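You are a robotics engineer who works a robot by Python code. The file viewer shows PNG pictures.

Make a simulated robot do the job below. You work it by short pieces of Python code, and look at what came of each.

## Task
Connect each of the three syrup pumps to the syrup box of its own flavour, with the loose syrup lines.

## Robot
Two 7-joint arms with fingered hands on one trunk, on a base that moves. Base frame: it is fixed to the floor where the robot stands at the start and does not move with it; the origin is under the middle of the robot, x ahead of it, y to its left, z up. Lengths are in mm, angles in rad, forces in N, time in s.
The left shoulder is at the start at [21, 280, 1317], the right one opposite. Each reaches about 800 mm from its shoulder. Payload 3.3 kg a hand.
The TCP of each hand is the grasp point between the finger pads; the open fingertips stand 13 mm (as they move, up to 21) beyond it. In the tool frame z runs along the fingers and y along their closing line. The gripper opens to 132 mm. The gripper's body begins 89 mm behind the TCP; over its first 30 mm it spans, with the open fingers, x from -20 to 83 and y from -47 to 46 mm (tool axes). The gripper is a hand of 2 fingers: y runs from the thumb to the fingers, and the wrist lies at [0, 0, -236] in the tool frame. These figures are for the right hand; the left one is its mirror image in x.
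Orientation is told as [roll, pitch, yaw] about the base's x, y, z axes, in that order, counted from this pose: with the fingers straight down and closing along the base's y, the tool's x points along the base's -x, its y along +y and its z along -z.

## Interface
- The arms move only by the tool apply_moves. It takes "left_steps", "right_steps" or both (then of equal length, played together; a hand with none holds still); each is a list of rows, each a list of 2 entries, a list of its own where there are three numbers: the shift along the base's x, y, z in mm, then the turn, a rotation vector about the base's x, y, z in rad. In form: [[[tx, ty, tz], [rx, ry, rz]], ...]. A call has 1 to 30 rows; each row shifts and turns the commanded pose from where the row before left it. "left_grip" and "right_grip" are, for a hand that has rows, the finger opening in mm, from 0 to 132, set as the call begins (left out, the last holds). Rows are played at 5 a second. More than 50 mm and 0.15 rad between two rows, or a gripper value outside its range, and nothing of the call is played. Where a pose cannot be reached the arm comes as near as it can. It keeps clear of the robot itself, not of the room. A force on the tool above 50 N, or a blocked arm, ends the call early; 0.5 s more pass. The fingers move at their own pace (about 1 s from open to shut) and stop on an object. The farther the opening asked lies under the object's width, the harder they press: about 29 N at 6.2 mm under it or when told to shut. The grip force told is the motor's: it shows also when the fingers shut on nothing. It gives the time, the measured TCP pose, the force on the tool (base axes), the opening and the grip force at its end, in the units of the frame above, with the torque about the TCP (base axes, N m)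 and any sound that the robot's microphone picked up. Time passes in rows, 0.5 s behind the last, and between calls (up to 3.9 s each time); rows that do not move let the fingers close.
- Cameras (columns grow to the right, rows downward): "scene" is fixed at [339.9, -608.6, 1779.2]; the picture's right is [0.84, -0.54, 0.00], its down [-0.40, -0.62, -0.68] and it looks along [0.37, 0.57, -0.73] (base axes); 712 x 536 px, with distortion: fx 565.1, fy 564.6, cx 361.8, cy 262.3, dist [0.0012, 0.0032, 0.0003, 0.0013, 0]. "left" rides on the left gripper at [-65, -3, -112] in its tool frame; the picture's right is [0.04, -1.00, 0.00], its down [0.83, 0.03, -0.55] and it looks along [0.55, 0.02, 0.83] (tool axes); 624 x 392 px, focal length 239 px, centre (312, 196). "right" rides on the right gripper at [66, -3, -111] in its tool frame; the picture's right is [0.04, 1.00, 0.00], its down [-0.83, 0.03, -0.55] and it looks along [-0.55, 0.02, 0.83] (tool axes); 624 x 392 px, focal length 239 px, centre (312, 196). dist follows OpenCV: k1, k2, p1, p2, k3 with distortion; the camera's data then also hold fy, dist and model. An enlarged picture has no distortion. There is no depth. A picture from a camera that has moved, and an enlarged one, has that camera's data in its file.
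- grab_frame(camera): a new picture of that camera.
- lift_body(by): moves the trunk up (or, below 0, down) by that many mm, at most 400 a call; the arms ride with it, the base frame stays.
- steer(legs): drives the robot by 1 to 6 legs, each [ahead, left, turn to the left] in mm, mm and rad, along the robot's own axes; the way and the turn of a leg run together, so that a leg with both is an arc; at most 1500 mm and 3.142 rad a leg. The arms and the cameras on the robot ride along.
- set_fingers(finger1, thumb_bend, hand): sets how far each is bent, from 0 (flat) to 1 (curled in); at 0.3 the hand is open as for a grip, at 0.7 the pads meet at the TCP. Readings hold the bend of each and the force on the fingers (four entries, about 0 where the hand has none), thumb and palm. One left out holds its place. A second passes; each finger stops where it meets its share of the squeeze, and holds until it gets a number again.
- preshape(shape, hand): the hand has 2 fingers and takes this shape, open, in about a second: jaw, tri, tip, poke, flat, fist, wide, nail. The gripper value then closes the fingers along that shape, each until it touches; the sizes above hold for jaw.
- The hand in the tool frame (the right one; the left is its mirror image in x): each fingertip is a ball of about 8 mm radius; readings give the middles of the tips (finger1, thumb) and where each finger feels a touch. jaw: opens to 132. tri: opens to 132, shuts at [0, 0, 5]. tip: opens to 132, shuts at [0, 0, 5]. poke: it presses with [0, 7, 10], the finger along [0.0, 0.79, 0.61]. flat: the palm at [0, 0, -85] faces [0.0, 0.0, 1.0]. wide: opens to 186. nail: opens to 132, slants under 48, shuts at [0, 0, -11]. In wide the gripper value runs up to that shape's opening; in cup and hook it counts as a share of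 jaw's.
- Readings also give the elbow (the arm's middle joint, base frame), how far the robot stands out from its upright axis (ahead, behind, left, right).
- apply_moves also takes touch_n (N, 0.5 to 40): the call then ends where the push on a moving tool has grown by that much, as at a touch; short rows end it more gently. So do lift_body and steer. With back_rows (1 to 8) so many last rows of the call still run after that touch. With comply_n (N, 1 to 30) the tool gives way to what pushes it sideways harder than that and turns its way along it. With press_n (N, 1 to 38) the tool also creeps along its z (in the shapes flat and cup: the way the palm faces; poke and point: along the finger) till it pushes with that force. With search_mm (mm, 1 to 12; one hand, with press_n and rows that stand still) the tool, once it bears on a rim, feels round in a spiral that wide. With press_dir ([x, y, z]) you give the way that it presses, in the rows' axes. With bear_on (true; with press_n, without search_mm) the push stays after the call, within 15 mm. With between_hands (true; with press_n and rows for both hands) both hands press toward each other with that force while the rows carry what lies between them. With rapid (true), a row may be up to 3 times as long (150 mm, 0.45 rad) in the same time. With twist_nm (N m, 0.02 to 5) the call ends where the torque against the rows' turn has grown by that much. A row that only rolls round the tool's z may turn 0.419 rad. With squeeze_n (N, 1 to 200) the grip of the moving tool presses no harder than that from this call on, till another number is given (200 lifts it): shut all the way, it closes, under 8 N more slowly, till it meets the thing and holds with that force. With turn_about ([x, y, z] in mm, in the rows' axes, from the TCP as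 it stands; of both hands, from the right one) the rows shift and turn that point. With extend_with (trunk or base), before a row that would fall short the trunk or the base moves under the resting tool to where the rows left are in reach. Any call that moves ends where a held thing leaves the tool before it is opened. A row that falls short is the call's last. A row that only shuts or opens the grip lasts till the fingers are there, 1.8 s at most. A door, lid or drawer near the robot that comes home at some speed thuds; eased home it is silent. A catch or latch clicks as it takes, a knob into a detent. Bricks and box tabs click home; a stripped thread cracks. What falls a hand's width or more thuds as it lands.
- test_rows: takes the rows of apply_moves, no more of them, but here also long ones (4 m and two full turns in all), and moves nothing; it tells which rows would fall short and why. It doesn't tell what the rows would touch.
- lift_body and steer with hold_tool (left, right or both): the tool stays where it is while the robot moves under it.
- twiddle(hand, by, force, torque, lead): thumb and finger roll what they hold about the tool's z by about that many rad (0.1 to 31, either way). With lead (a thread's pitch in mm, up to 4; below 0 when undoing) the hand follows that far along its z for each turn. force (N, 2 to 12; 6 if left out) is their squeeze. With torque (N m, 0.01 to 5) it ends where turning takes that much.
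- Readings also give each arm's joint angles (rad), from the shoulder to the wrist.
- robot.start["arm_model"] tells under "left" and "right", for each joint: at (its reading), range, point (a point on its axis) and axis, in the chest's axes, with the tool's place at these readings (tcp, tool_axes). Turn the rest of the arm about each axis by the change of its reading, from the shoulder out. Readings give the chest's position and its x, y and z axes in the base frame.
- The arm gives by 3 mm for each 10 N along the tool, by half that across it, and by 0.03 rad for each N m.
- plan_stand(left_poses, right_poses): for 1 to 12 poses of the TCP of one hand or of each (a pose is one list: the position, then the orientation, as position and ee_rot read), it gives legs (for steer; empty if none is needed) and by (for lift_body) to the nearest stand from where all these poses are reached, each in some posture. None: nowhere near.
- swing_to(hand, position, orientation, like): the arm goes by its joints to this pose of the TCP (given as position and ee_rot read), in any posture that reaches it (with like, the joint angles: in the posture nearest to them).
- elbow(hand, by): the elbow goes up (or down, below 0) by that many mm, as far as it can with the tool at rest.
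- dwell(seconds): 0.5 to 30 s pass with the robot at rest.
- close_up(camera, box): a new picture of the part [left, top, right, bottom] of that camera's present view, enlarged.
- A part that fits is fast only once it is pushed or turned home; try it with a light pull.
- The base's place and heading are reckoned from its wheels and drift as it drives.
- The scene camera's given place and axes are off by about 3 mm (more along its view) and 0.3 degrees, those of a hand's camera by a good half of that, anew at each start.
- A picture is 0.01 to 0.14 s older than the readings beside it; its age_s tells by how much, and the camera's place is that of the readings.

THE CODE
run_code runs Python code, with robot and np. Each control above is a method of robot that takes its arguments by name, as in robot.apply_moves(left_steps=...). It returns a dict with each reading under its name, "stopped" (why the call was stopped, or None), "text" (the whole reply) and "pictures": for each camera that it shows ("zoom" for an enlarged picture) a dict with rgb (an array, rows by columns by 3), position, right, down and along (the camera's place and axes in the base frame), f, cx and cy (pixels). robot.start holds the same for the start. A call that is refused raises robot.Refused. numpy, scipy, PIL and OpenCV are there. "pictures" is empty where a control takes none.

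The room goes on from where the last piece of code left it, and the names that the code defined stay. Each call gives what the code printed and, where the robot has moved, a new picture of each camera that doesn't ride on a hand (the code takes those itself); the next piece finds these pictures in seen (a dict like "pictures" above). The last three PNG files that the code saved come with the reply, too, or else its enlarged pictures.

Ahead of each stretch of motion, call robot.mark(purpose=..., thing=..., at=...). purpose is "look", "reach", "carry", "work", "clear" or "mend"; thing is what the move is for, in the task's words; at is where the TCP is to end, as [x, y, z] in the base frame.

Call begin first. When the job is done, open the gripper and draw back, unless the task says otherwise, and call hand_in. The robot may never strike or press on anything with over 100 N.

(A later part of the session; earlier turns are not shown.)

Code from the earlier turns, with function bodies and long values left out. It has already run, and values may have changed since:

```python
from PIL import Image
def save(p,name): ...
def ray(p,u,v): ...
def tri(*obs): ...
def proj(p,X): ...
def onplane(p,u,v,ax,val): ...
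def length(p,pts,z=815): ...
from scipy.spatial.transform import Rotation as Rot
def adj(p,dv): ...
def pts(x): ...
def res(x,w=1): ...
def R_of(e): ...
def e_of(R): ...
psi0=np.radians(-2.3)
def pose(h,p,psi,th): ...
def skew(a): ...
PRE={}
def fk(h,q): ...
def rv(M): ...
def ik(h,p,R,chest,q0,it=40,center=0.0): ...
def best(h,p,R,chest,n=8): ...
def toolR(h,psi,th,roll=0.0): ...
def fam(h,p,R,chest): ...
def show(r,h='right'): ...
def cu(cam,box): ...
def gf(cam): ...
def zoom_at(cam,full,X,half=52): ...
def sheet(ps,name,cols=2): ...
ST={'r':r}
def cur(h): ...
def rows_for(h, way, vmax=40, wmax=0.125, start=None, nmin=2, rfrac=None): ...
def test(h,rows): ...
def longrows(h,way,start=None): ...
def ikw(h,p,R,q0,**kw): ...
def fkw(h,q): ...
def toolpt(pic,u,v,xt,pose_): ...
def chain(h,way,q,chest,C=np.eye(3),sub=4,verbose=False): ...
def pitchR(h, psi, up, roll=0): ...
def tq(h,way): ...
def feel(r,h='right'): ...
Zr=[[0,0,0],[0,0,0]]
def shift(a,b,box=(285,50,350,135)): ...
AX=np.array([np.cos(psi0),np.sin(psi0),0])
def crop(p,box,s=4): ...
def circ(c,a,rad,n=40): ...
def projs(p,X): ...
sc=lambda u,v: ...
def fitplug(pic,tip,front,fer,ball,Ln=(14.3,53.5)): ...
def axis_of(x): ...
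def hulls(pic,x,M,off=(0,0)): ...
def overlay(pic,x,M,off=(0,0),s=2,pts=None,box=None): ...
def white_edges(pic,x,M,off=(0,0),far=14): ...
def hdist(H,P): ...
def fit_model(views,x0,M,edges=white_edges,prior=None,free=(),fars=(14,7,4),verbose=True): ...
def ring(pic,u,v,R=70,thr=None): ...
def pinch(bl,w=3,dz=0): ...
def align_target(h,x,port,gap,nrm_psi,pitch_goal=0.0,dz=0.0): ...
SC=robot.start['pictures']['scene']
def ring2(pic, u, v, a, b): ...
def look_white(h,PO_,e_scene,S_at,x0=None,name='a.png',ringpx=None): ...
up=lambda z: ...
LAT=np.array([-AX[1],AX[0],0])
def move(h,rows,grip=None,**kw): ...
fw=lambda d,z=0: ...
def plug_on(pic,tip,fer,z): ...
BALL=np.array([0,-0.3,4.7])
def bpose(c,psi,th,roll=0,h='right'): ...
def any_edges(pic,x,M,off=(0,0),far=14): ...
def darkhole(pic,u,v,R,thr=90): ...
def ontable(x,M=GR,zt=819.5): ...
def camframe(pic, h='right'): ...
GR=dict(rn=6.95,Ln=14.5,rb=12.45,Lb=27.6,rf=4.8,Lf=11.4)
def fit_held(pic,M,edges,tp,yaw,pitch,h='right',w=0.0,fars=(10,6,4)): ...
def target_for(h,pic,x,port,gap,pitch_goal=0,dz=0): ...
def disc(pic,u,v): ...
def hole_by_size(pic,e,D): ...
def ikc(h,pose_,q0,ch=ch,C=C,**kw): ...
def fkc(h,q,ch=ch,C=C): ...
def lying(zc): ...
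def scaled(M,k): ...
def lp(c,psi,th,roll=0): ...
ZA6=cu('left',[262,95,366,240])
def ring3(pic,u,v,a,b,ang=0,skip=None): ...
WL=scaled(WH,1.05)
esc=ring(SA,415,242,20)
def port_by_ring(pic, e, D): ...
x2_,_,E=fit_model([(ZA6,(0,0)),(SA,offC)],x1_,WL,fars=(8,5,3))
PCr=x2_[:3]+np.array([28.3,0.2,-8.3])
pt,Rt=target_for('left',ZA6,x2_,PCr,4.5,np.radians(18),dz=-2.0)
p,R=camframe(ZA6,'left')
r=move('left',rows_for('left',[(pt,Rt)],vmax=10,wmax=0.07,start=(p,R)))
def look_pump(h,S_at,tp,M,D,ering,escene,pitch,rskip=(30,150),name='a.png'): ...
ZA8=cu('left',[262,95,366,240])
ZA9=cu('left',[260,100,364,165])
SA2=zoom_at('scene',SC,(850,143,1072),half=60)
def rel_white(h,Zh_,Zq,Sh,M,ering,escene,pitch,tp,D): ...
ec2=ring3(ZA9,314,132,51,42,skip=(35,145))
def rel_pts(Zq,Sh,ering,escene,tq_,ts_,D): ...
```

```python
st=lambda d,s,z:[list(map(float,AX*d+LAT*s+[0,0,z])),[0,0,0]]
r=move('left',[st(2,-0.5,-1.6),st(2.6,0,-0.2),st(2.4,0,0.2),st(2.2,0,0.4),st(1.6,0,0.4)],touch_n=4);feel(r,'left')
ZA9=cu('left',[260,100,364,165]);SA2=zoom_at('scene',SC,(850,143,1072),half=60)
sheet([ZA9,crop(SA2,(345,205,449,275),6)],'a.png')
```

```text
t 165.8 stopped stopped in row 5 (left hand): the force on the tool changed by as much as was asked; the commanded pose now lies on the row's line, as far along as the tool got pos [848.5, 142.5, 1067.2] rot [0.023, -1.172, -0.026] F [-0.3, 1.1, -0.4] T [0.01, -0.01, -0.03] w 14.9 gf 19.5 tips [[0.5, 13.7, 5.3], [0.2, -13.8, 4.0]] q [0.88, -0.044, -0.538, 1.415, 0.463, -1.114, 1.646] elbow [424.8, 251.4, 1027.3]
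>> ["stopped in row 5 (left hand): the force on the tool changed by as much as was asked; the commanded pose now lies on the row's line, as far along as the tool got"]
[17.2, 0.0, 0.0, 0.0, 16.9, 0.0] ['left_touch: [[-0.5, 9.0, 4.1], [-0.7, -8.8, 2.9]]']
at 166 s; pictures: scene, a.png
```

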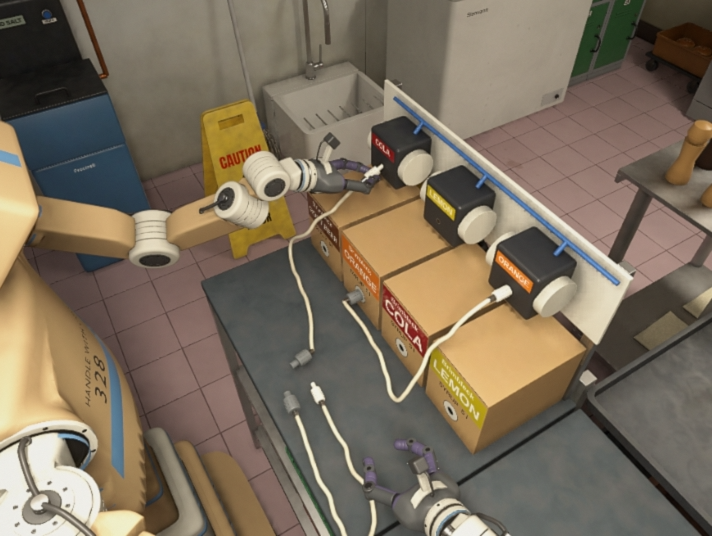

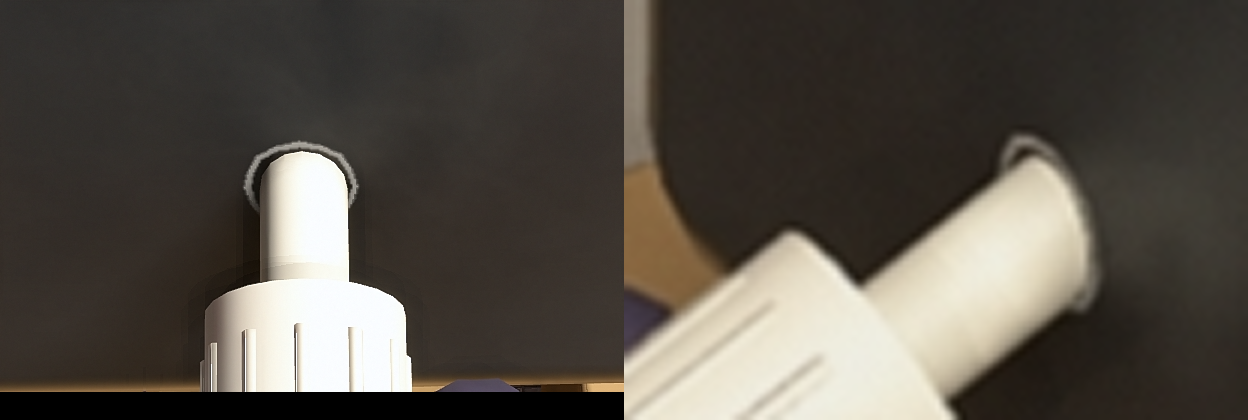

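```python
rows=[[list(map(float,AX*dx+[0,0,dz])),list(map(float,LAT*w))] for dx,dz,w in[(1.8,0.6,0.02),(0.3,2.4,0.06),(0.3,2.5,0.065),(0.5,2.4,0.065),(0.8,2.1,0.06),(1.2,1.2,0.03)]]
r=move('left',rows);feel(r,'left')
ZA9=cu('left',[260,100,364,165]);SA2=zoom_at('scene',SC,(850,143,1072),half=60)
sheet([ZA9,crop(SA2,(345,205,449,275),6)],'a.png')
```

```text
t 168.5 stopped None pos [852.2, 143.1, 1076.3] rot [0.035, -0.869, -0.037] F [-6.6, -0.2, -2.3] T [0.02, 0.04, 0.04] w 15.0 gf 28.6 tips [[-0.1, 13.8, 4.5], [-0.8, -13.7, 3.2]] q [1.121, -0.15, -0.379, 1.145, 0.361, -1.398, 1.595] elbow [457.7, 224.4, 1091.5]
[26.5, 0.0, 0.0, 0.0, 26.2, 0.1] ['left_touch: [[-0.5, 10.0, 3.9], [-0.4, -7.4, 3.5]]']
at 169 s; pictures: scene, a.png
```

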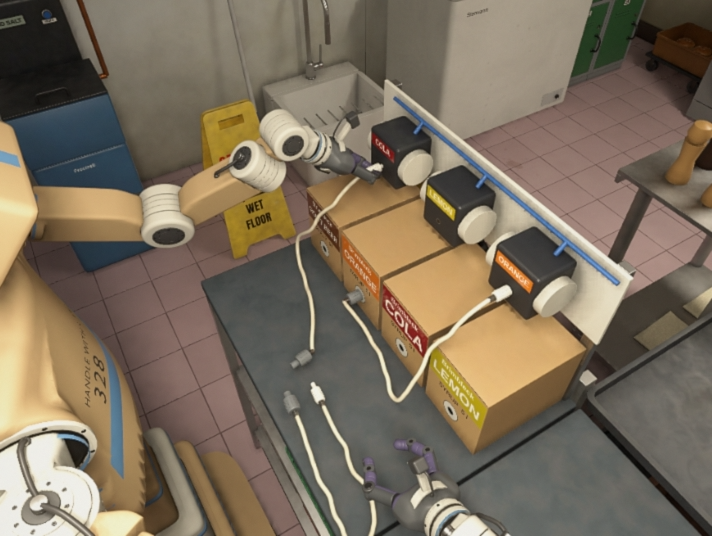

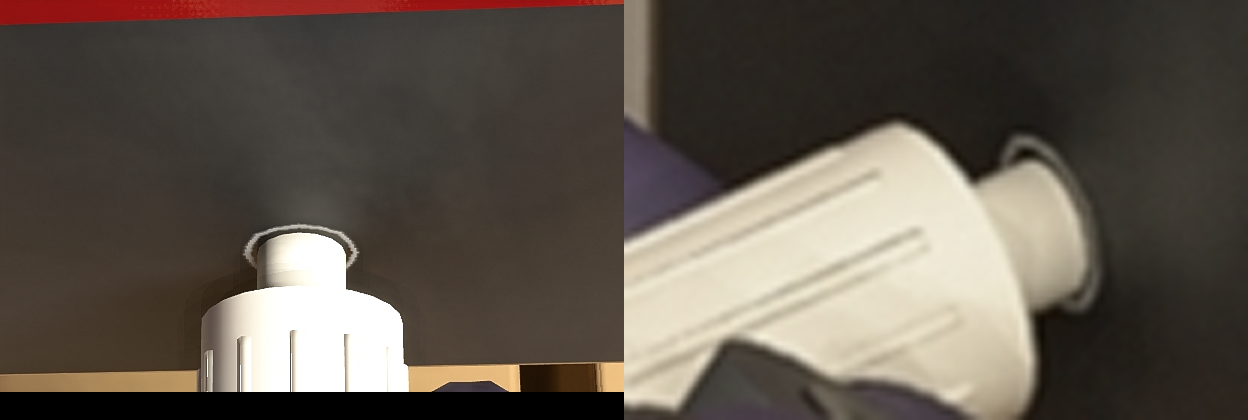

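```python
r=move('left',[fw(2,0.9),fw(3,0.4),fw(3),fw(2.5),fw(1.5)],touch_n=22);feel(r,'left')
ZA9=cu('left',[260,100,364,165]);SA2=zoom_at('scene',SC,(850,143,1072),half=60)
sheet([ZA9,crop(SA2,(345,205,449,275),6)],'a.png')
```

```text
t 170.1 stopped None pos [860.4, 141.1, 1078.1] rot [0.036, -0.863, -0.037] F [-15.8, 2.3, -4.5] T [0.05, 0.09, -0.01] w 15.1 gf 28.8 tips [[-0.1, 13.8, 4.5], [-0.8, -13.7, 3.2]] q [1.161, -0.171, -0.347, 1.056, 0.342, -1.36, 1.597] elbow [458.7, 220.9, 1099.9]
>> ['heard: snap']
[28.8, 0.0, 0.0, 0.0, 27.4, 0.0] ['left_touch: [[-1.3, 10.2, 4.1], [-0.5, -7.9, 3.1]]']
at 170 s; pictures: scene, a.png
```

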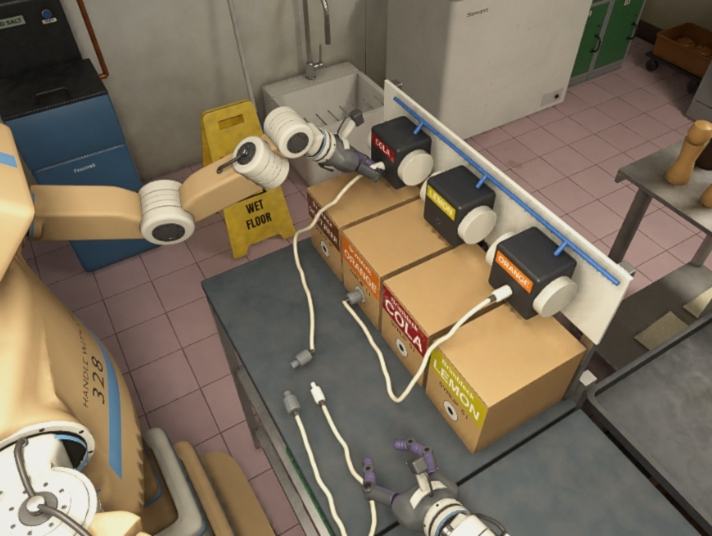

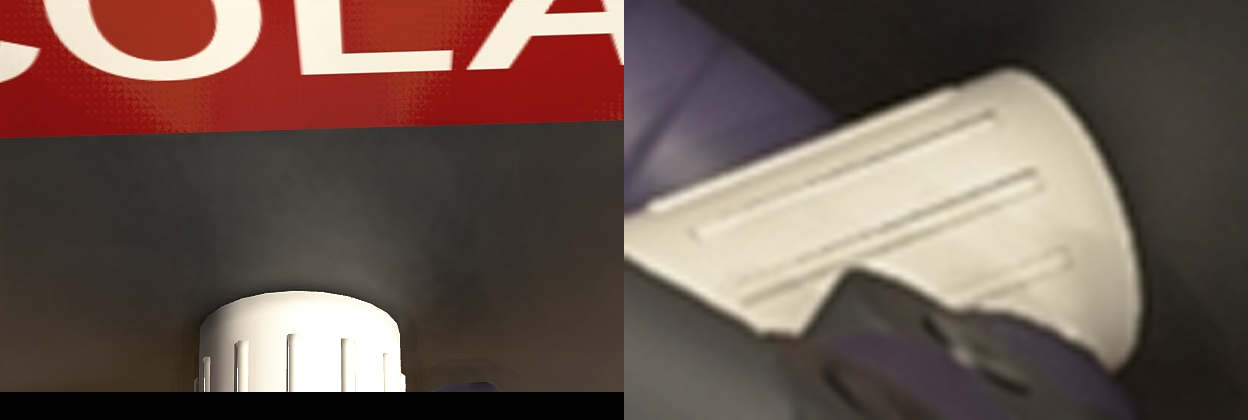

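```python
r=move('left',[fw(-4,-0.8),fw(-3,-0.4),Zr]);feel(r,'left')
Rc1=gf('right');ZG=zoom_at('right',Rc1,(580,-5,832),half=52);SG=zoom_at('scene',SC,(600,-20,832),half=70)
sheet([Rc1,ZG,cu('left',[260,100,364,165])],'a.png');save(SG,'b.png')
```

```text
t 170.9 stopped None pos [859.8, 141.1, 1077.7] rot [0.035, -0.871, -0.038] F [-1.5, 2.1, -0.6] T [-0.02, 0.05, 0.01] w 15.1 gf 29.1 tips [[-0.1, 13.8, 4.5], [-0.8, -13.7, 3.2]] q [1.141, -0.161, -0.365, 1.101, 0.356, -1.375, 1.593] elbow [457.8, 221.1, 1095.5]
[27.7, 0.0, 0.0, 0.0, 25.7, 0.0] ['left_touch: [[-1.0, 9.8, 3.4], [-1.3, -7.7, 2.7]]']
at 171 s; pictures: scene, a.png, b.png
```

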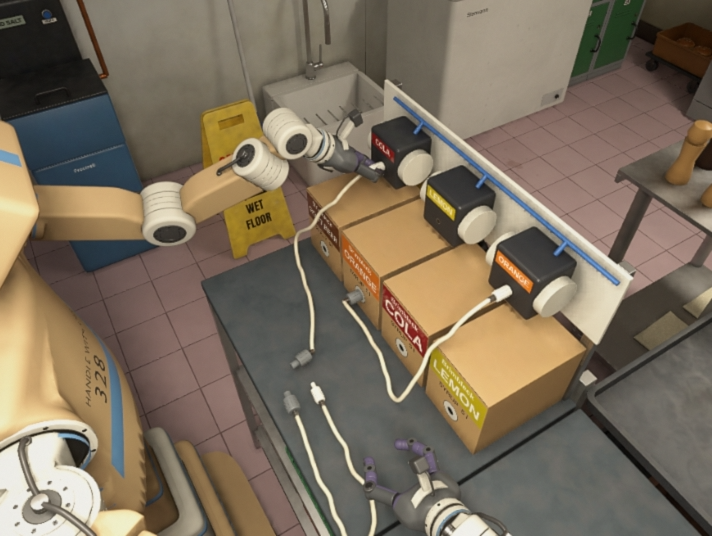

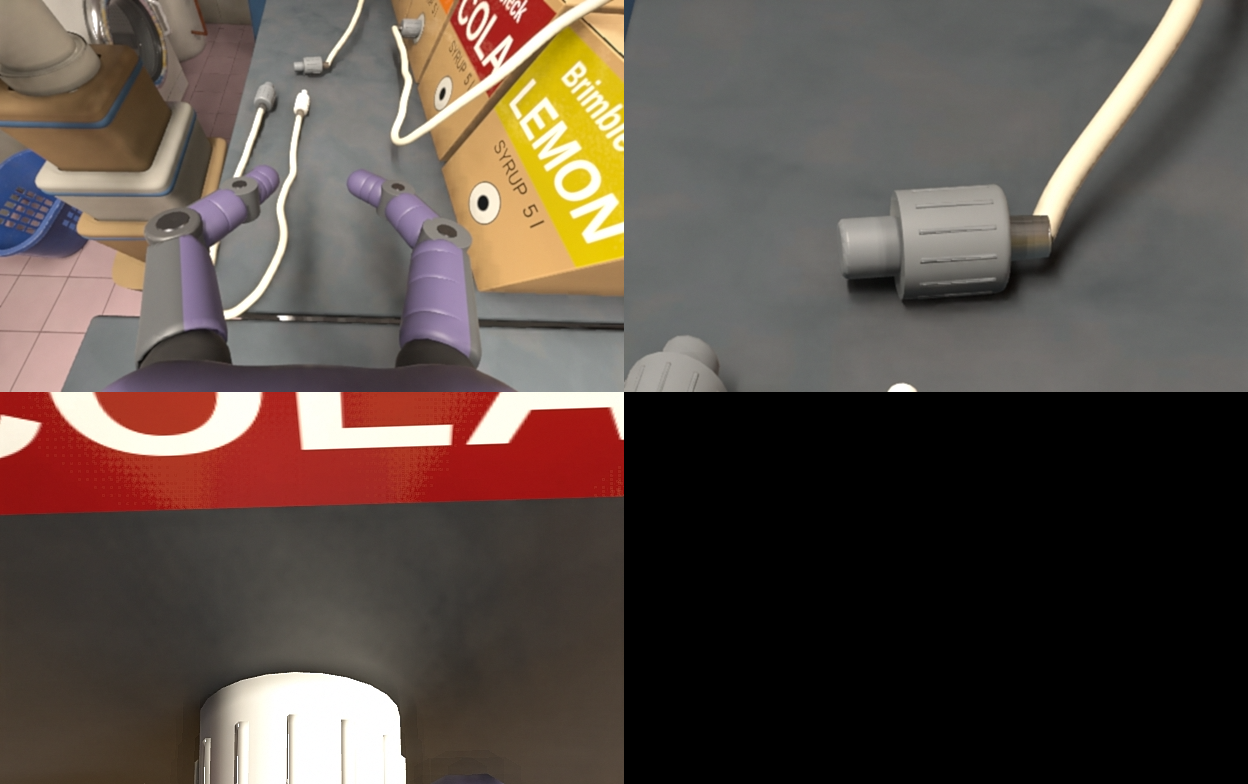

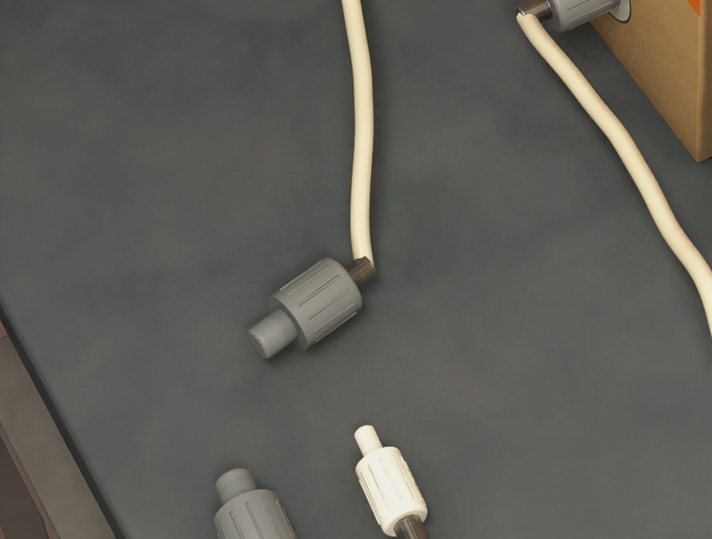

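```python
r=move('left',[fw(-2.6),Zr]);feel(r,'left')
SH=cu('scene',[320,270,520,420]);RH=cu('right',[370,0,620,157])
sheet([SH,RH],'a.png')
print(plug_on(ZG,(219,248),(425,236),832.3))
```

```text
t 171.4 stopped None pos [858.7, 141.4, 1077.5] rot [0.033, -0.874, -0.035] F [5.6, 0.8, -1.1] T [-0.01, 0.02, 0.02] w 15.1 gf 29.6 tips [[-0.1, 13.8, 4.5], [-0.8, -13.7, 3.2]] q [1.134, -0.157, -0.372, 1.119, 0.361, -1.381, 1.593] elbow [452.9, 222.6, 1092.9]
[26.9, 0.0, 0.1, 0.1, 25.1, 0.1] ['left_touch: [[-1.5, 8.7, 3.7], [-1.6, -7.8, 3.0]]']
(array([556.2 , -29.22, 832.3 ]), array([-0.99, -0.14,  0.  ]), np.float64(53.54722415611828), np.float64(-172.039667484982))
at 172 s; pictures: scene, a.png
```

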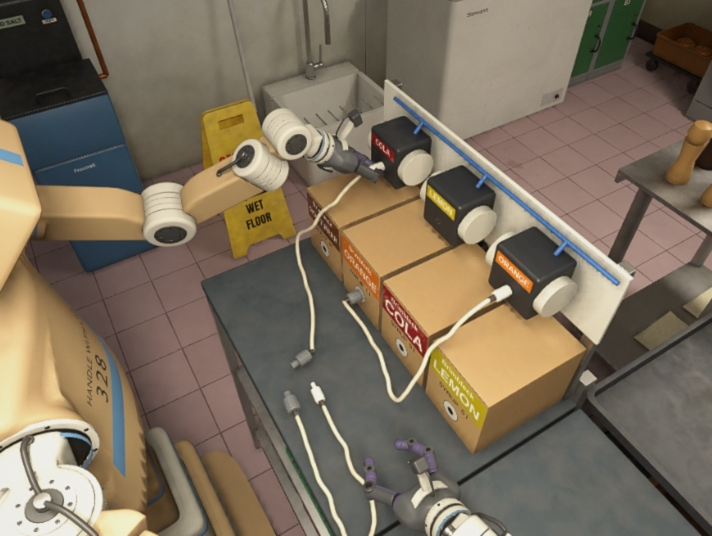

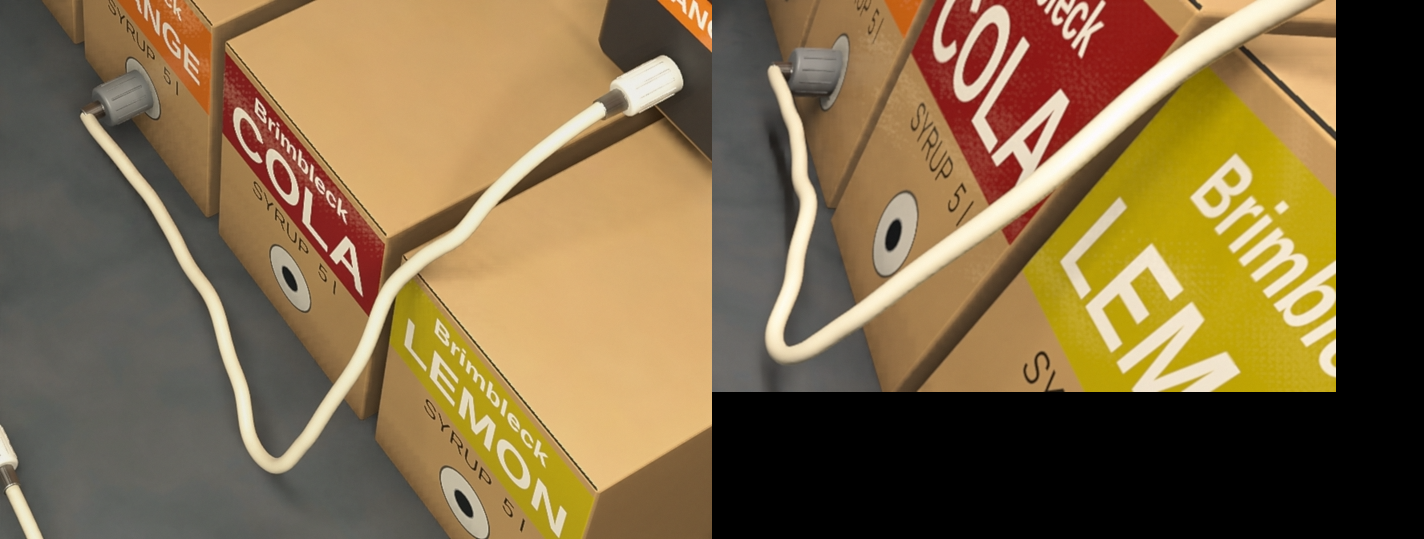

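```python
BC,rs=tri((SH,290,278),(RH,893-712,234));print(BC,rs)
o,dv=ray(RH,181,234);BCr=onplane(RH,181,234,2,862.1);print('cola port',BCr);off=np.array([290,278])-proj(SH,BCr);print(off)
rc=np.array([(774,70),(785,105),(798,140),(800,175),(808,205),(800,240),(795,275),(780,310),(773,340),(785,356),(810,345),(880,300),(960,245),(1030,198),(1100,140),(1170,82),(1240,30)],float)-[712,0]
t=np.linspace(0,len(rc)-1,400);rcs=np.c_[np.interp(t,range(len(rc)),rc[:,0]),np.interp(t,range(len(rc)),rc[:,1])]
for (u,v),(lo,hi) in [((87,118),(0,40)),((130,172),(0,150)),((170,232),(0,200)),((212,297),(40,215)),((232,360),(60,225)),((247,420),(100,230)),((275,467),(190,260)),((310,435),(225,330)),((352,372),(250,400)),((385,300),(280,400)),((425,258),(300,400))]:
    c=[tri((SH,u-off[0],v-off[1]),(RH,*p)) for p in rcs[lo:hi]];b=min(c,key=lambda z:z[1][0]);print(b[0].round(),b[1])
```

```text
[ 742.41 -126.65  865.09] [0.4, 0.4]
cola port [ 744.78 -122.53  862.1 ]
[1.87 4.16]
[712.  34. 861.] [1.1, 1.1]
[708. -17. 867.] [0.1, 0.1]
[699. -72. 880.] [0.1, 0.1]
[ 697. -116.  874.] [0.0, 0.0]
[ 669. -175.  915.] [0.0, 0.0]
[ 672. -186.  871.] [0.0, 0.0]
[ 666. -219.  878.] [0.1, 0.1]
[ 678. -228.  910.] [0.0, 0.0]
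[ 702. -226.  943.] [0.1, 0.1]
[ 728. -215.  970.] [0.0, 0.0]
[ 747. -211.  987.] [4.5, 4.5]
at 172 s; pictures: none, as the robot has not moved
```

```python
gp=np.array([587.4,-24.8,832.6])
def rp(c,psi,th,roll=0):return bpose(c,psi,th,roll,h='right')
def tl(h,way):
    t=robot.test_rows(**{h+'_steps':longrows(h,way)})['text'];print(t.split('\n')[0][:330])
for thg,rl in((28,0.0),(24,0.1),(20,0.1)):
    g=rp(gp,188,thg,rl);print(thg,rl,(g[0]-236*g[1][:,2]).round())
    pre=[rp((585,-150,925),135,40),(g[0]+[0,0,35],g[1]),g]
    tl('right',pre)
    tl('right',pre+[rp((592,-30,875),200,thg),rp((615,-75,905),255,28),rp((660,-110,918),315,32),rp((700,-121,915),357.7,34),rp((706,-121,860),357.7,34),rp((728,-122,862),357.7,34)])
```

```text
28 0.0 [ 699.   -9. 1045.]
right hand would fall short: row 2, 3 (row 2: joint 3 at its end (1 is at the shoulder); short by 108.0 mm and 0.733 rad; no clear posture reaches the last pose from here; it does with the base 71.0 mm ahead and 71.0 to the left and the trunk moved by -150.0; it does with the tool turned by [0.384, -0.314, -0.175] rad about the 
right hand would fall short: row 2, 3, 4, 5, 6, 7, 8, 9 (row 2: joint 3 at its end (1 is at the shoulder); short by 108.0 mm and 0.733 rad; another posture of the arm reaches the last pose; with extend_with the robot looks for a place from which the rows are in reach)
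24 0.1 [ 681.   11. 1051.]
right hand would fall short: row 2, 3 (row 2: joint 3 at its end (1 is at the shoulder); short by 109.0 mm and 0.768 rad; no clear posture reaches the last pose from here; it does with the base 100.0 mm ahead and 0.0 to the left and the trunk moved by -300.0; it does with the tool turned by [0.384, -0.332, -0.105] rad about the 
right hand would fall short: row 2, 3, 4, 5, 6, 7, 8, 9 (row 2: joint 3 at its end (1 is at the shoulder); short by 109.0 mm and 0.768 rad; another posture of the arm reaches the last pose; with extend_with the robot looks for a place from which the rows are in reach)
20 0.1 [ 666.    9. 1058.]
right hand would fall short: row 2, 3 (row 2: joint 3 at its end (1 is at the shoulder); short by 98.0 mm and 0.716 rad; no clear posture reaches the last pose from here; it does with the base 71.0 mm ahead and 71.0 to the left; it does with the tool turned by [0.401, -0.332, -0.087] rad about the base axes; with extend_with the
right hand would fall short: row 2, 3, 4, 5, 6, 7, 8, 9 (row 2: joint 3 at its end (1 is at the shoulder); short by 98.0 mm and 0.716 rad; another posture of the arm reaches the last pose; with extend_with the robot looks for a place from which the rows are in reach)
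at 172 s; pictures: scene
```

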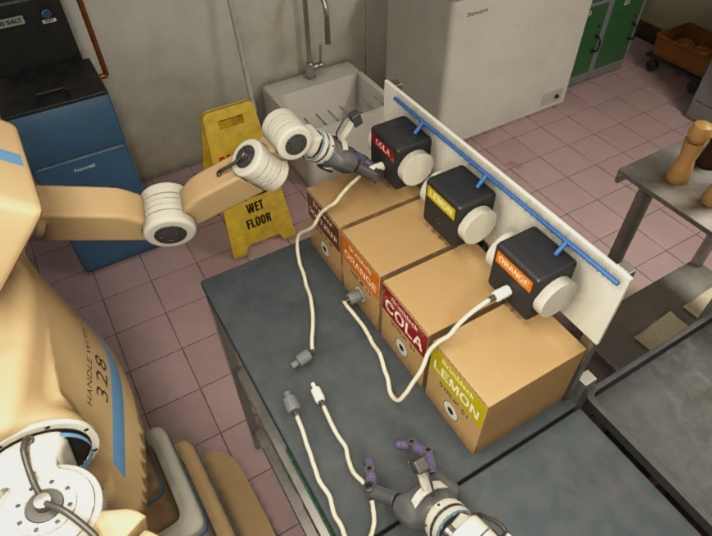

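```python
def gpose(h,c,psi,th,roll=0,side='nose'):
    R_=toolR(h,np.radians(psi),np.radians(th),roll)
    if side=='hose':R_=R_@np.diag([-1,-1,1.])
    return np.array(c,float)-R_@BALL,R_
SEEDS=[np.array(s,float) for s in([1.5,0.2,-2,0.6,-1.0,0.9,0],[1.1,0.5,-1.1,1.5,-0.9,0.1,0],[0.8,0,-0.7,1.4,0.2,-1.4,0])]
def sols(h,pose_,ch):
    rg=PRE[h][7];C=Rot.from_euler('y',0.027+(1200-ch[2])*0.00033).as_matrix();out=[]
    for s in SEEDS:
        for j7 in(-2,0,2):
            s=s.copy();s[6]=j7
            q,ep,er=ik(h,C.T@(pose_[0]-ch),C.T@pose_[1],np.zeros(3),s,it=30,center=0.3)
            m=min(np.min(np.minimum(q-rg[:,0],rg[:,1]-q)),q[3]-.25)-(ep/50+er*3);out.append((m,q))
    return max(out,key=lambda t:t[0])
for ch in ([172,-3,1200],[178,-3,1100],[172,-90,1200]):
    ch=np.array(ch,float);print(ch)
    for h in('left','right'):
        for side in('nose','hose'):
            s=''
            for th_ in(0,10,20,28):
                m,q=sols(h,gpose(h,gp,188,th_,0,side),ch);s+=f' g{th_}:{m:.2f}({q[6]:.1f})'
            for th_,rl in(((34,0),(34,0.5 if h=='right' else -0.5)) if side=='nose' else((15,0),(15,0.5 if h=='right' else -0.5),(30,0))):
                m,q=sols(h,gpose(h,(728,-122,862),357.7,th_,rl,side),ch);s+=f' | in{th_},{rl}:{m:.2f}({q[6]:.1f})'
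            print('  ',h,side,s)
```

```text
[ 172.   -3. 1200.]
   left nose  g0:-0.26(1.4) g10:-0.63(1.8) g20:-0.87(1.7) g28:-1.20(1.6) | in34,0:-0.92(-3.0) | in34,-0.5:0.14(-2.2)
   left hose  g0:-0.25(-1.8) g10:-0.62(-1.3) g20:-0.87(-1.4) g28:-1.20(-1.5) | in15,0:-2.46(1.7) | in15,-0.5:-0.46(1.7) | in30,0:-1.34(-0.5)
   right nose  g0:0.12(1.1) g10:-0.30(1.4) g20:-0.82(1.3) g28:-1.32(1.2) | in34,0:0.40(-2.0) | in34,0.5:0.82(-2.2)
   right hose  g0:0.11(-2.0) g10:-0.29(3.0) g20:-0.81(-1.9) g28:-1.04(2.3) | in15,0:0.28(-0.1) | in15,0.5:0.57(0.8) | in30,0:0.39(-0.0)
[ 178.   -3. 1100.]
   left nose  g0:-0.12(1.5) g10:-0.72(2.0) g20:-0.59(1.9) g28:-0.86(1.8) | in34,0:-0.96(-3.0) | in34,-0.5:0.21(-2.1)
   left hose  g0:-0.11(-1.6) g10:-0.42(-1.2) g20:-0.58(-1.3) g28:-0.86(-1.3) | in15,0:-2.28(1.6) | in15,-0.5:-0.24(1.6) | in30,0:-2.42(0.5)
   right nose  g0:0.15(1.3) g10:-0.10(1.4) g20:-0.58(1.4) g28:-0.91(-0.6) | in34,0:0.31(-1.8) | in34,0.5:0.66(-1.9)
   right hose  g0:0.15(-1.9) g10:-0.09(-1.7) g20:-0.58(-1.8) g28:-0.90(2.5) | in15,0:0.24(1.0) | in15,0.5:0.47(1.0) | in30,0:0.27(1.3)
[ 172.  -90. 1200.]
   left nose  g0:0.26(1.4) g10:0.15(1.2) g20:-0.02(-1.4) g28:-0.15(-1.1) | in34,0:0.05(2.2) | in34,-0.5:0.49(-2.2)
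   left hose  g0:0.29(-1.7) g10:0.15(-1.9) g20:-0.02(1.8) g28:-0.13(2.1) | in15,0:-1.06(1.5) | in15,-0.5:0.22(0.9) | in30,0:0.07(-0.3)
   right nose  g0:-1.14(-1.3) g10:-1.45(1.6) g20:-1.85(1.5) g28:-2.32(1.4) | in34,0:0.26(-2.3) | in34,0.5:0.68(-2.2)
   right hose  g0:-0.83(-2.0) g10:-1.44(-1.5) g20:-1.92(-1.7) g28:-2.31(-1.7) | in15,0:0.06(-0.5) | in15,0.5:0.51(0.9) | in30,0:0.24(0.2)
at 172 s; pictures: none, as the robot has not moved
```

```python
g=rp(gp,188,0)
pre=[rp((585,-170,935),130,32),rp((587,-60,890),172,8),(g[0]+[0,0,35],g[1]),g]
tl('right',pre)
ins=[rp((655,-100,900),357.7,50),rp((700,-121,915),357.7,36),rp((706,-121,860),357.7,33),rp((728,-122,862),357.7,33)]
s1=[rp((592,-32,833),235,5),rp((606,-52,832.5),285,18),rp((620,-76,832.2),328,42),rp((642,-88,832),357.7,60)]
s2=[rp((592,-28,833),240,2),rp((606,-42,832.5),300,14),rp((618,-55,832.2),340,38),rp((640,-60,832),357.7,60)]
tl('right',pre+s1+ins);tl('right',pre+s2+ins)
lway=[lp((815,150,1105),-5,55),lp((720,230,1130),-15,70),lp((640,300,1090),-35,70)]
tl('left',lway)
```

```text
every row is in reach
right hand would fall short: row 5, 6, 7, 8, 9, 10, 11, 12 (row 5: the arm would meet the robot's body; short by 7.0 mm and 0.698 rad; another posture of the arm reaches the last pose; with extend_with the robot looks for a place from which the rows are in reach)
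right hand would fall short: row 5, 6, 7, 8, 9, 10, 11, 12 (row 5: the arm would meet the robot's body; short by 4.0 mm and 0.576 rad; another posture of the arm reaches the last pose; with extend_with the robot looks for a place from which the rows are in reach)
left hand would fall short: row 3 (row 3: joint 6 at its end (1 is at the shoulder); short by 56.0 mm and 0.175 rad; another posture of the arm reaches the last pose; with extend_with the robot looks for a place from which the rows are in reach)
at 172 s; pictures: scene
```

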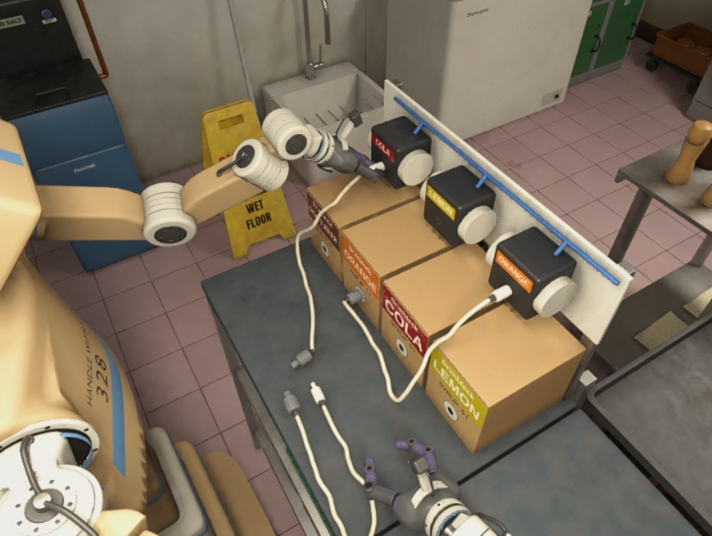

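```python
for nm,s in {'s3':[rp((590,-36,833),230,0),rp((602,-58,833),280,0),rp((614,-76,832.6),325,8),rp((626,-86,832.3),350,35),rp((642,-88,832),357.7,60)],
 's4':[rp((588,-32,833),230,-3),rp((596,-45,833),280,-3),rp((606,-52,832.6),330,5),rp((620,-55,832.3),355,35),rp((640,-56,832),357.7,60)]}.items():
    print(nm,end=' ');tl('right',pre+s+ins)
q=np.array(ST['r']['right_joint angles'])
for w_ in pre+s:
    q,ep,er=ikw('right',*w_,q,center=0.2);P=fkw('right',q)[2];print(q,round(ep,1),P[3].round(),P[5].round())
tl('left',[lp((815,150,1105),-5,55),lp((750,230,1120),-10,75),lp((700,300,1100),-20,85)])
```

```text
s3 every row is in reach
s4 right hand would fall short: row 9 (row 9: the arm would meet the robot's body; short by 6.0 mm and 0.14 rad; another posture of the arm reaches the last pose; with extend_with the robot looks for a place from which the rows are in reach)
[ 1.84  0.29 -2.14  1.07 -1.15  1.    1.72] 0.0 [ 472. -345. 1251.] [ 667. -268. 1139.]
[ 1.83 -0.21 -2.15  0.99 -1.18  0.67  1.36] 0.0 [ 467. -200. 1246.] [ 620.  -64. 1129.]
[ 1.76 -0.26 -2.04  1.03 -1.2   0.39  1.19] 0.0 [ 464. -184. 1229.] [ 587.  -24. 1109.]
[ 1.65 -0.28 -2.02  0.94 -1.22  0.31  1.12] 0.0 [ 464. -180. 1198.] [ 587.  -24. 1074.]
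[ 1.65 -0.17 -1.96  1.11 -1.19  0.2   0.44] 0.0 [ 474. -210. 1200.] [ 580.  -41. 1074.]
[ 1.65 -0.15 -1.98  1.04 -1.18  0.27 -0.51] 0.0 [ 475. -215. 1199.] [ 598.  -57. 1074.]
[ 1.65 -0.21 -2.01  1.02 -1.23  0.19 -1.35] 0.0 [ 471. -198. 1201.] [ 588.  -42. 1073.]
[ 1.58 -0.15 -1.99  1.54 -1.29 -0.6  -1.32] 0.0 [ 475. -216. 1181.] [ 482.  -43. 1030.]
[ 1.46 -0.37 -2.32  1.48 -1.45 -1.01 -0.89] 0.0 [ 450. -160. 1142.] [431. -48. 953.]
every row is in reach
at 172 s; pictures: scene
```

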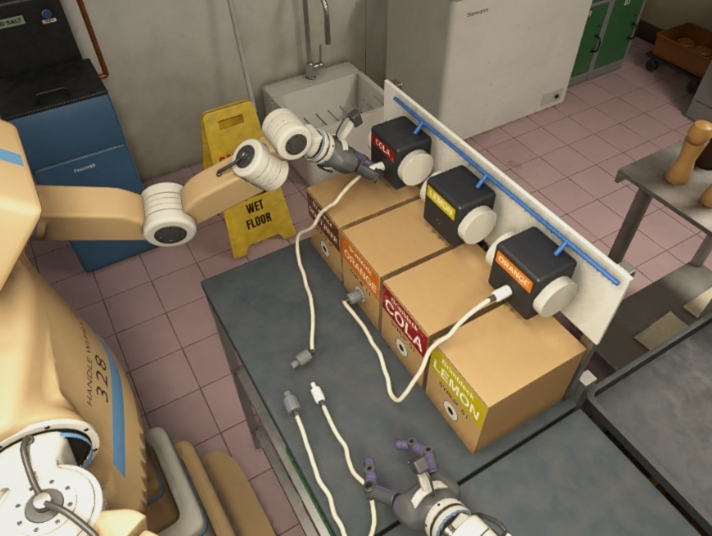

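```python
print('C white',plug_on(Rc1,(304,92),(300,114),828.5),'C grey tip',onplane(Rc1,269,85,2,832))
robot.mark(purpose='reach',thing='grey plug of the cola line',at=list(map(float,g[0])))
rr=rows_for('right',pre[:3],wmax=0.13);ll=[Zr,Zr]+rows_for('left',[lp((815,150,1105),-5,55),lp((750,230,1120),-10,75),lp((700,300,1100),-20,85)],vmax=26)
n=max(len(rr),len(ll));rr+=[Zr]*(n-len(rr));ll+=[Zr]*(n-len(ll))
print(n,robot.test_rows(left_steps=ll,right_steps=rr)['text'])
r=robot.apply_moves(left_steps=ll,right_steps=rr,left_grip=45,right_grip=38);ST['r']=r;show(r,'left');show(r)
Zy2=cu('right',[250,95,390,215]);save(Zy2,'a.png')
```

```text
C white (array([570.86, -81.31, 828.5 ]), array([0.12, 0.99, 0.  ]), np.float64(45.39585247056037), np.float64(83.32629244907986)) C grey tip [520.59 -72.39 832.  ]
17 every row is in reach
left fingertips at the last pose, as now bent (base frame): [[701.0, 315.0, 1101.0], [691.0, 290.0, 1101.0]]
right fingertips at the last pose, as now bent (base frame): [[581.0, 6.0, 869.0], [589.0, -49.0, 869.0]]
t 177.8 stopped None pos [692.7, 302.7, 1102.5] rot [-0.013, -1.482, -0.341] F [0.6, 0.1, -0.9] T [0.02, 0.02, 0.02] w 46.4 gf 0.0 tips [[-0.1, 31.8, 4.6], [-0.8, -31.2, 4.5]] q [0.387, 0.323, 0.475, 2.159, -1.213, -0.565, 2.587] elbow [309.1, 381.5, 953.5]
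t 177.8 stopped None pos [584.8, -21.9, 872.5] rot [-0.001, 0.005, 0.144] F [-0.6, 0.1, 0.5] T [0.0, -0.03, -0.01] w 38.0 gf 0.1 tips [[0.0, 27.7, 5.0], [0.0, -27.0, 5.1]] q [1.847, -0.271, -2.189, 1.138, -1.023, 0.496, 1.326] elbow [456.4, -181.9, 1250.3]
at 178 s; pictures: scene, a.png
```

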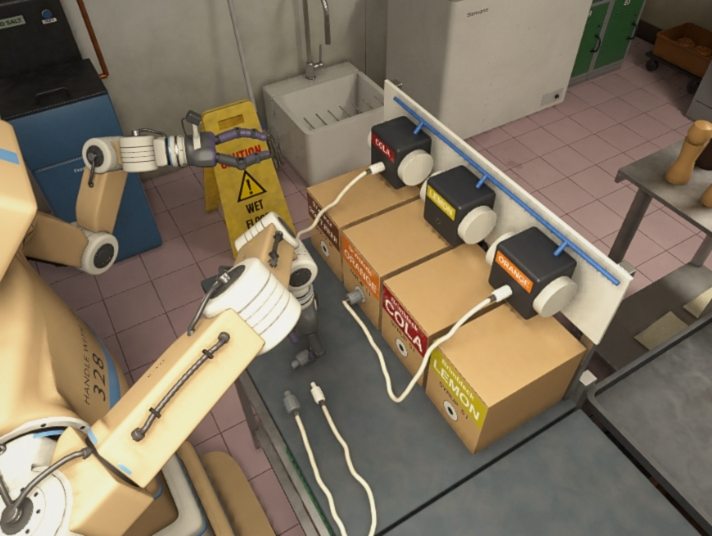

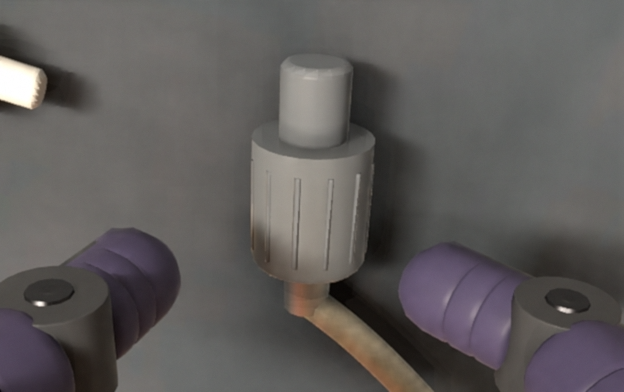

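```python
x0=np.r_[onplane(Zy2,316,62,2,832.3),np.radians(187),0]
xg,_,E=fit_model([(Zy2,(0,0))],x0,GR,edges=any_edges,prior=lambda x:np.r_[600*x[4]],fars=(6,4,3))
print(onplane(Zy2,313,138,2,832.3),onplane(Zy2,306,306,2,832.3),'white tip',onplane(Zy2,38,88,2,828.5))
F_=onplane(Zy2,313,138,2,832.3);a=axis_of([0,0,0,xg[3],0]);gp=F_-a*16.5;gp[2]=833.0;hd=np.degrees(xg[3])%360
g=rp(gp,hd,0);print(g[0],hd)
r=move('right',rows_for('right',[g],vmax=12,start=camframe(Zy2)))
Zu3=cu('right',[262,105,366,240])
p,R=camframe(Zu3);bl=p+R@np.array([0,0,4.4])
x,_,E=fit_model([(Zu3,(0,0))],np.r_[onplane(Zu3,311,60,2,bl[2]),xg[3],0],GR,edges=any_edges,prior=lambda x:np.r_[600*x[4]],fars=(10,6,3))
a=axis_of(x);v=bl-x[:3];print('along',v@a,'ball off axis',v-(v@a)*a)
Image.fromarray(overlay(Zu3,x,GR,s=2,pts=E[0][0])).save('a.png')
```

```text
tip [557.78 -21.01 833.09] yaw,pitch [189.31  -0.  ] med res 0.28 156 {}
[572.66 -18.56 832.3 ] [611.61 -12.09 832.3 ] white tip [574.03 -73.74 828.5 ]
[588.9 -15.6 837.7] 189.30678207000523
t 179.4 stopped None pos [589.4, -17.3, 839.3] rot [-0.003, -0.002, 0.159] F [0.2, 0.5, -0.3] T [-0.02, -0.01, -0.03] w 38.0 gf 0.0 tips [[0.0, 27.7, 5.0], [0.0, -27.0, 5.1]] q [1.674, -0.295, -2.072, 0.951, -1.171, 0.354, 1.138] elbow [459.1, -175.9, 1206.2]
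tip [556.5  -21.21 832.42] yaw,pitch [188.93   0.  ] med res 0.49 200 {}
along -31.164017751736154 ball off axis [-0.02  0.12  2.09]
at 179 s; pictures: scene, a.png
```

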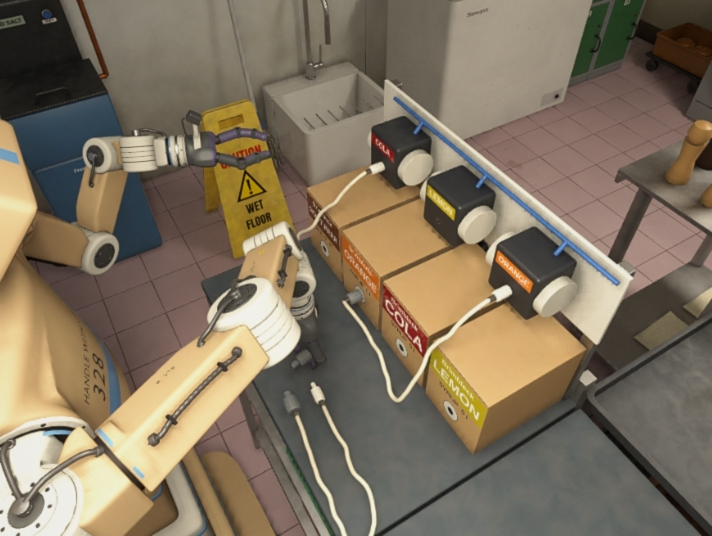

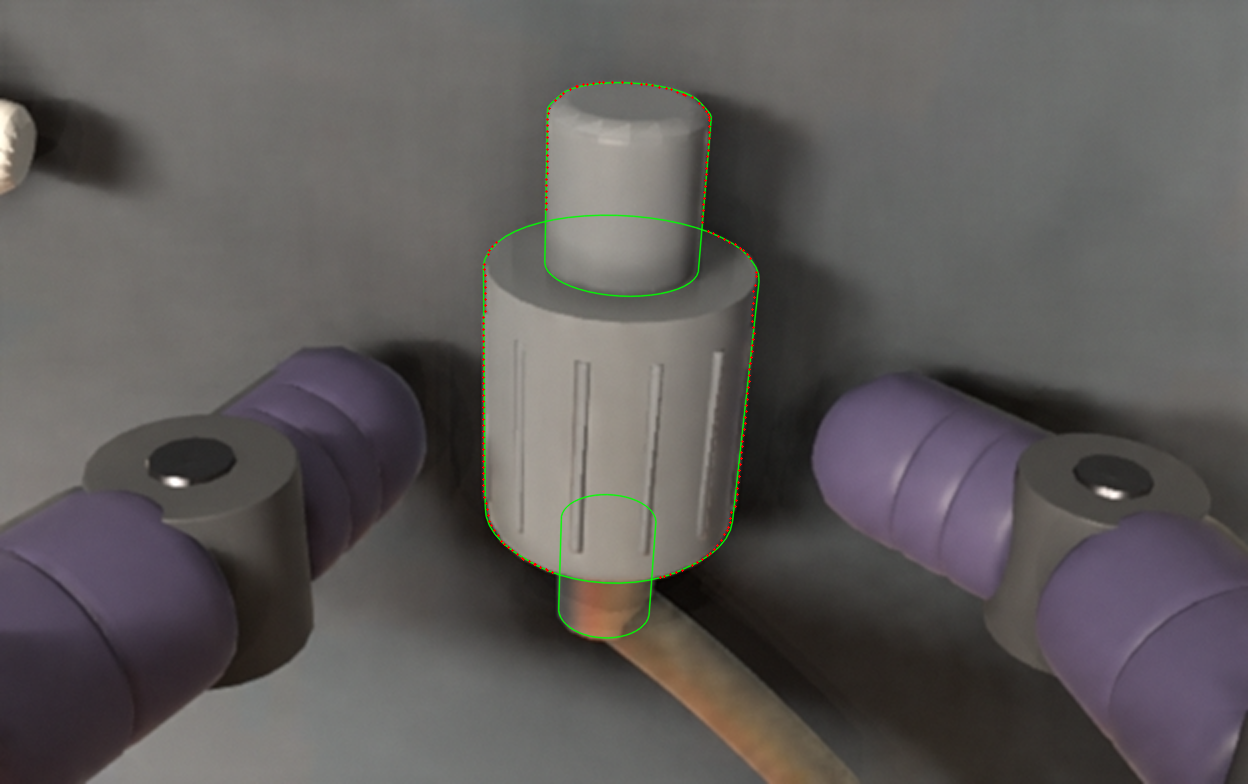

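```python
r=move('right',[up(-1.7)])
r=move('right',[Zr],grip=0,squeeze_n=7);feel(r)
p,R=cur('right');z0=(p+R@BALL)[2];print(z0)
robot.mark(purpose='carry',thing='grey plug of the cola line to the cola box',at=[638,-88,835])
way=[rp((596,-30,z0),230,0),rp((612,-54,z0),280,0),rp((622,-76,z0-0.3),325,8),rp((629,-87,z0-0.6),350,35),rp((645,-89,z0-0.9),357.7,60)]
rows=rows_for('right',way,wmax=0.135);print(len(rows))
t=robot.test_rows(right_steps=rows[:30])['text'];print(t)
```

```text
t 180.0 stopped None pos [588.5, -16.5, 837.3] rot [-0.003, -0.002, 0.159] F [-0.1, 0.4, 0.1] T [0.0, 0.02, 0.03] w 38.0 gf 0.2 tips [[0.0, 27.7, 5.0], [0.0, -27.0, 5.1]] q [1.669, -0.295, -2.073, 0.949, -1.169, 0.349, 1.138] elbow [461.7, -170.6, 1205.2]
t 181.2 stopped None pos [588.6, -16.5, 837.3] rot [-0.003, -0.002, 0.159] F [0.3, 0.4, -0.3] T [-0.01, 0.0, 0.03] w 22.3 gf 6.6 tips [[0.1, 19.3, 5.1], [-0.3, -17.6, 4.4]] q [1.669, -0.295, -2.073, 0.949, -1.169, 0.349, 1.138] elbow [461.7, -170.6, 1205.2]
[5.4, 0.0, 0.0, 0.0, 5.2, 0.0] ['right_touch: [[0.0, 14.2, 4.3], [0.2, -10.7, 3.2]]']
832.6009305467886
27
every row is in reach
right fingertips at the last pose, as now bent (base frame): [[644.0, -108.0, 831.0], [645.0, -72.0, 832.0]]
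at 181 s; pictures: scene
```

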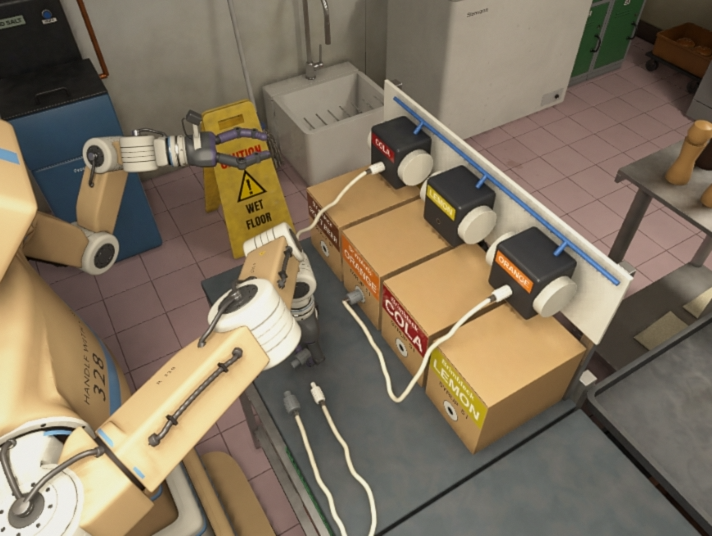

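```python
r=move('right',rows);feel(r)
Rv_=gf('right');Zv=cu('right',[262,105,366,240]);Zw=zoom_at('right',Rv_,BCr)
sheet([Zv,Zw,Rv_],'a.png')
```

```text
t 187.1 stopped None pos [640.2, -89.4, 833.5] rot [0.003, 1.045, 3.097] F [1.4, 0.4, 0.8] T [0.03, 0.02, 0.0] w 19.1 gf 3.7 tips [[0.6, 16.2, 3.5], [-0.4, -13.7, 3.3]] q [1.464, -0.262, -2.327, 1.578, -1.452, -1.08, -0.866] elbow [456.7, -186.5, 1146.5]
[3.9, 0.0, 0.1, 0.0, 3.6, 0.0] ['right_touch: [[1.2, 12.9, 2.8], [0.8, -11.4, 2.9]]']
at 187 s; pictures: scene, a.png
```

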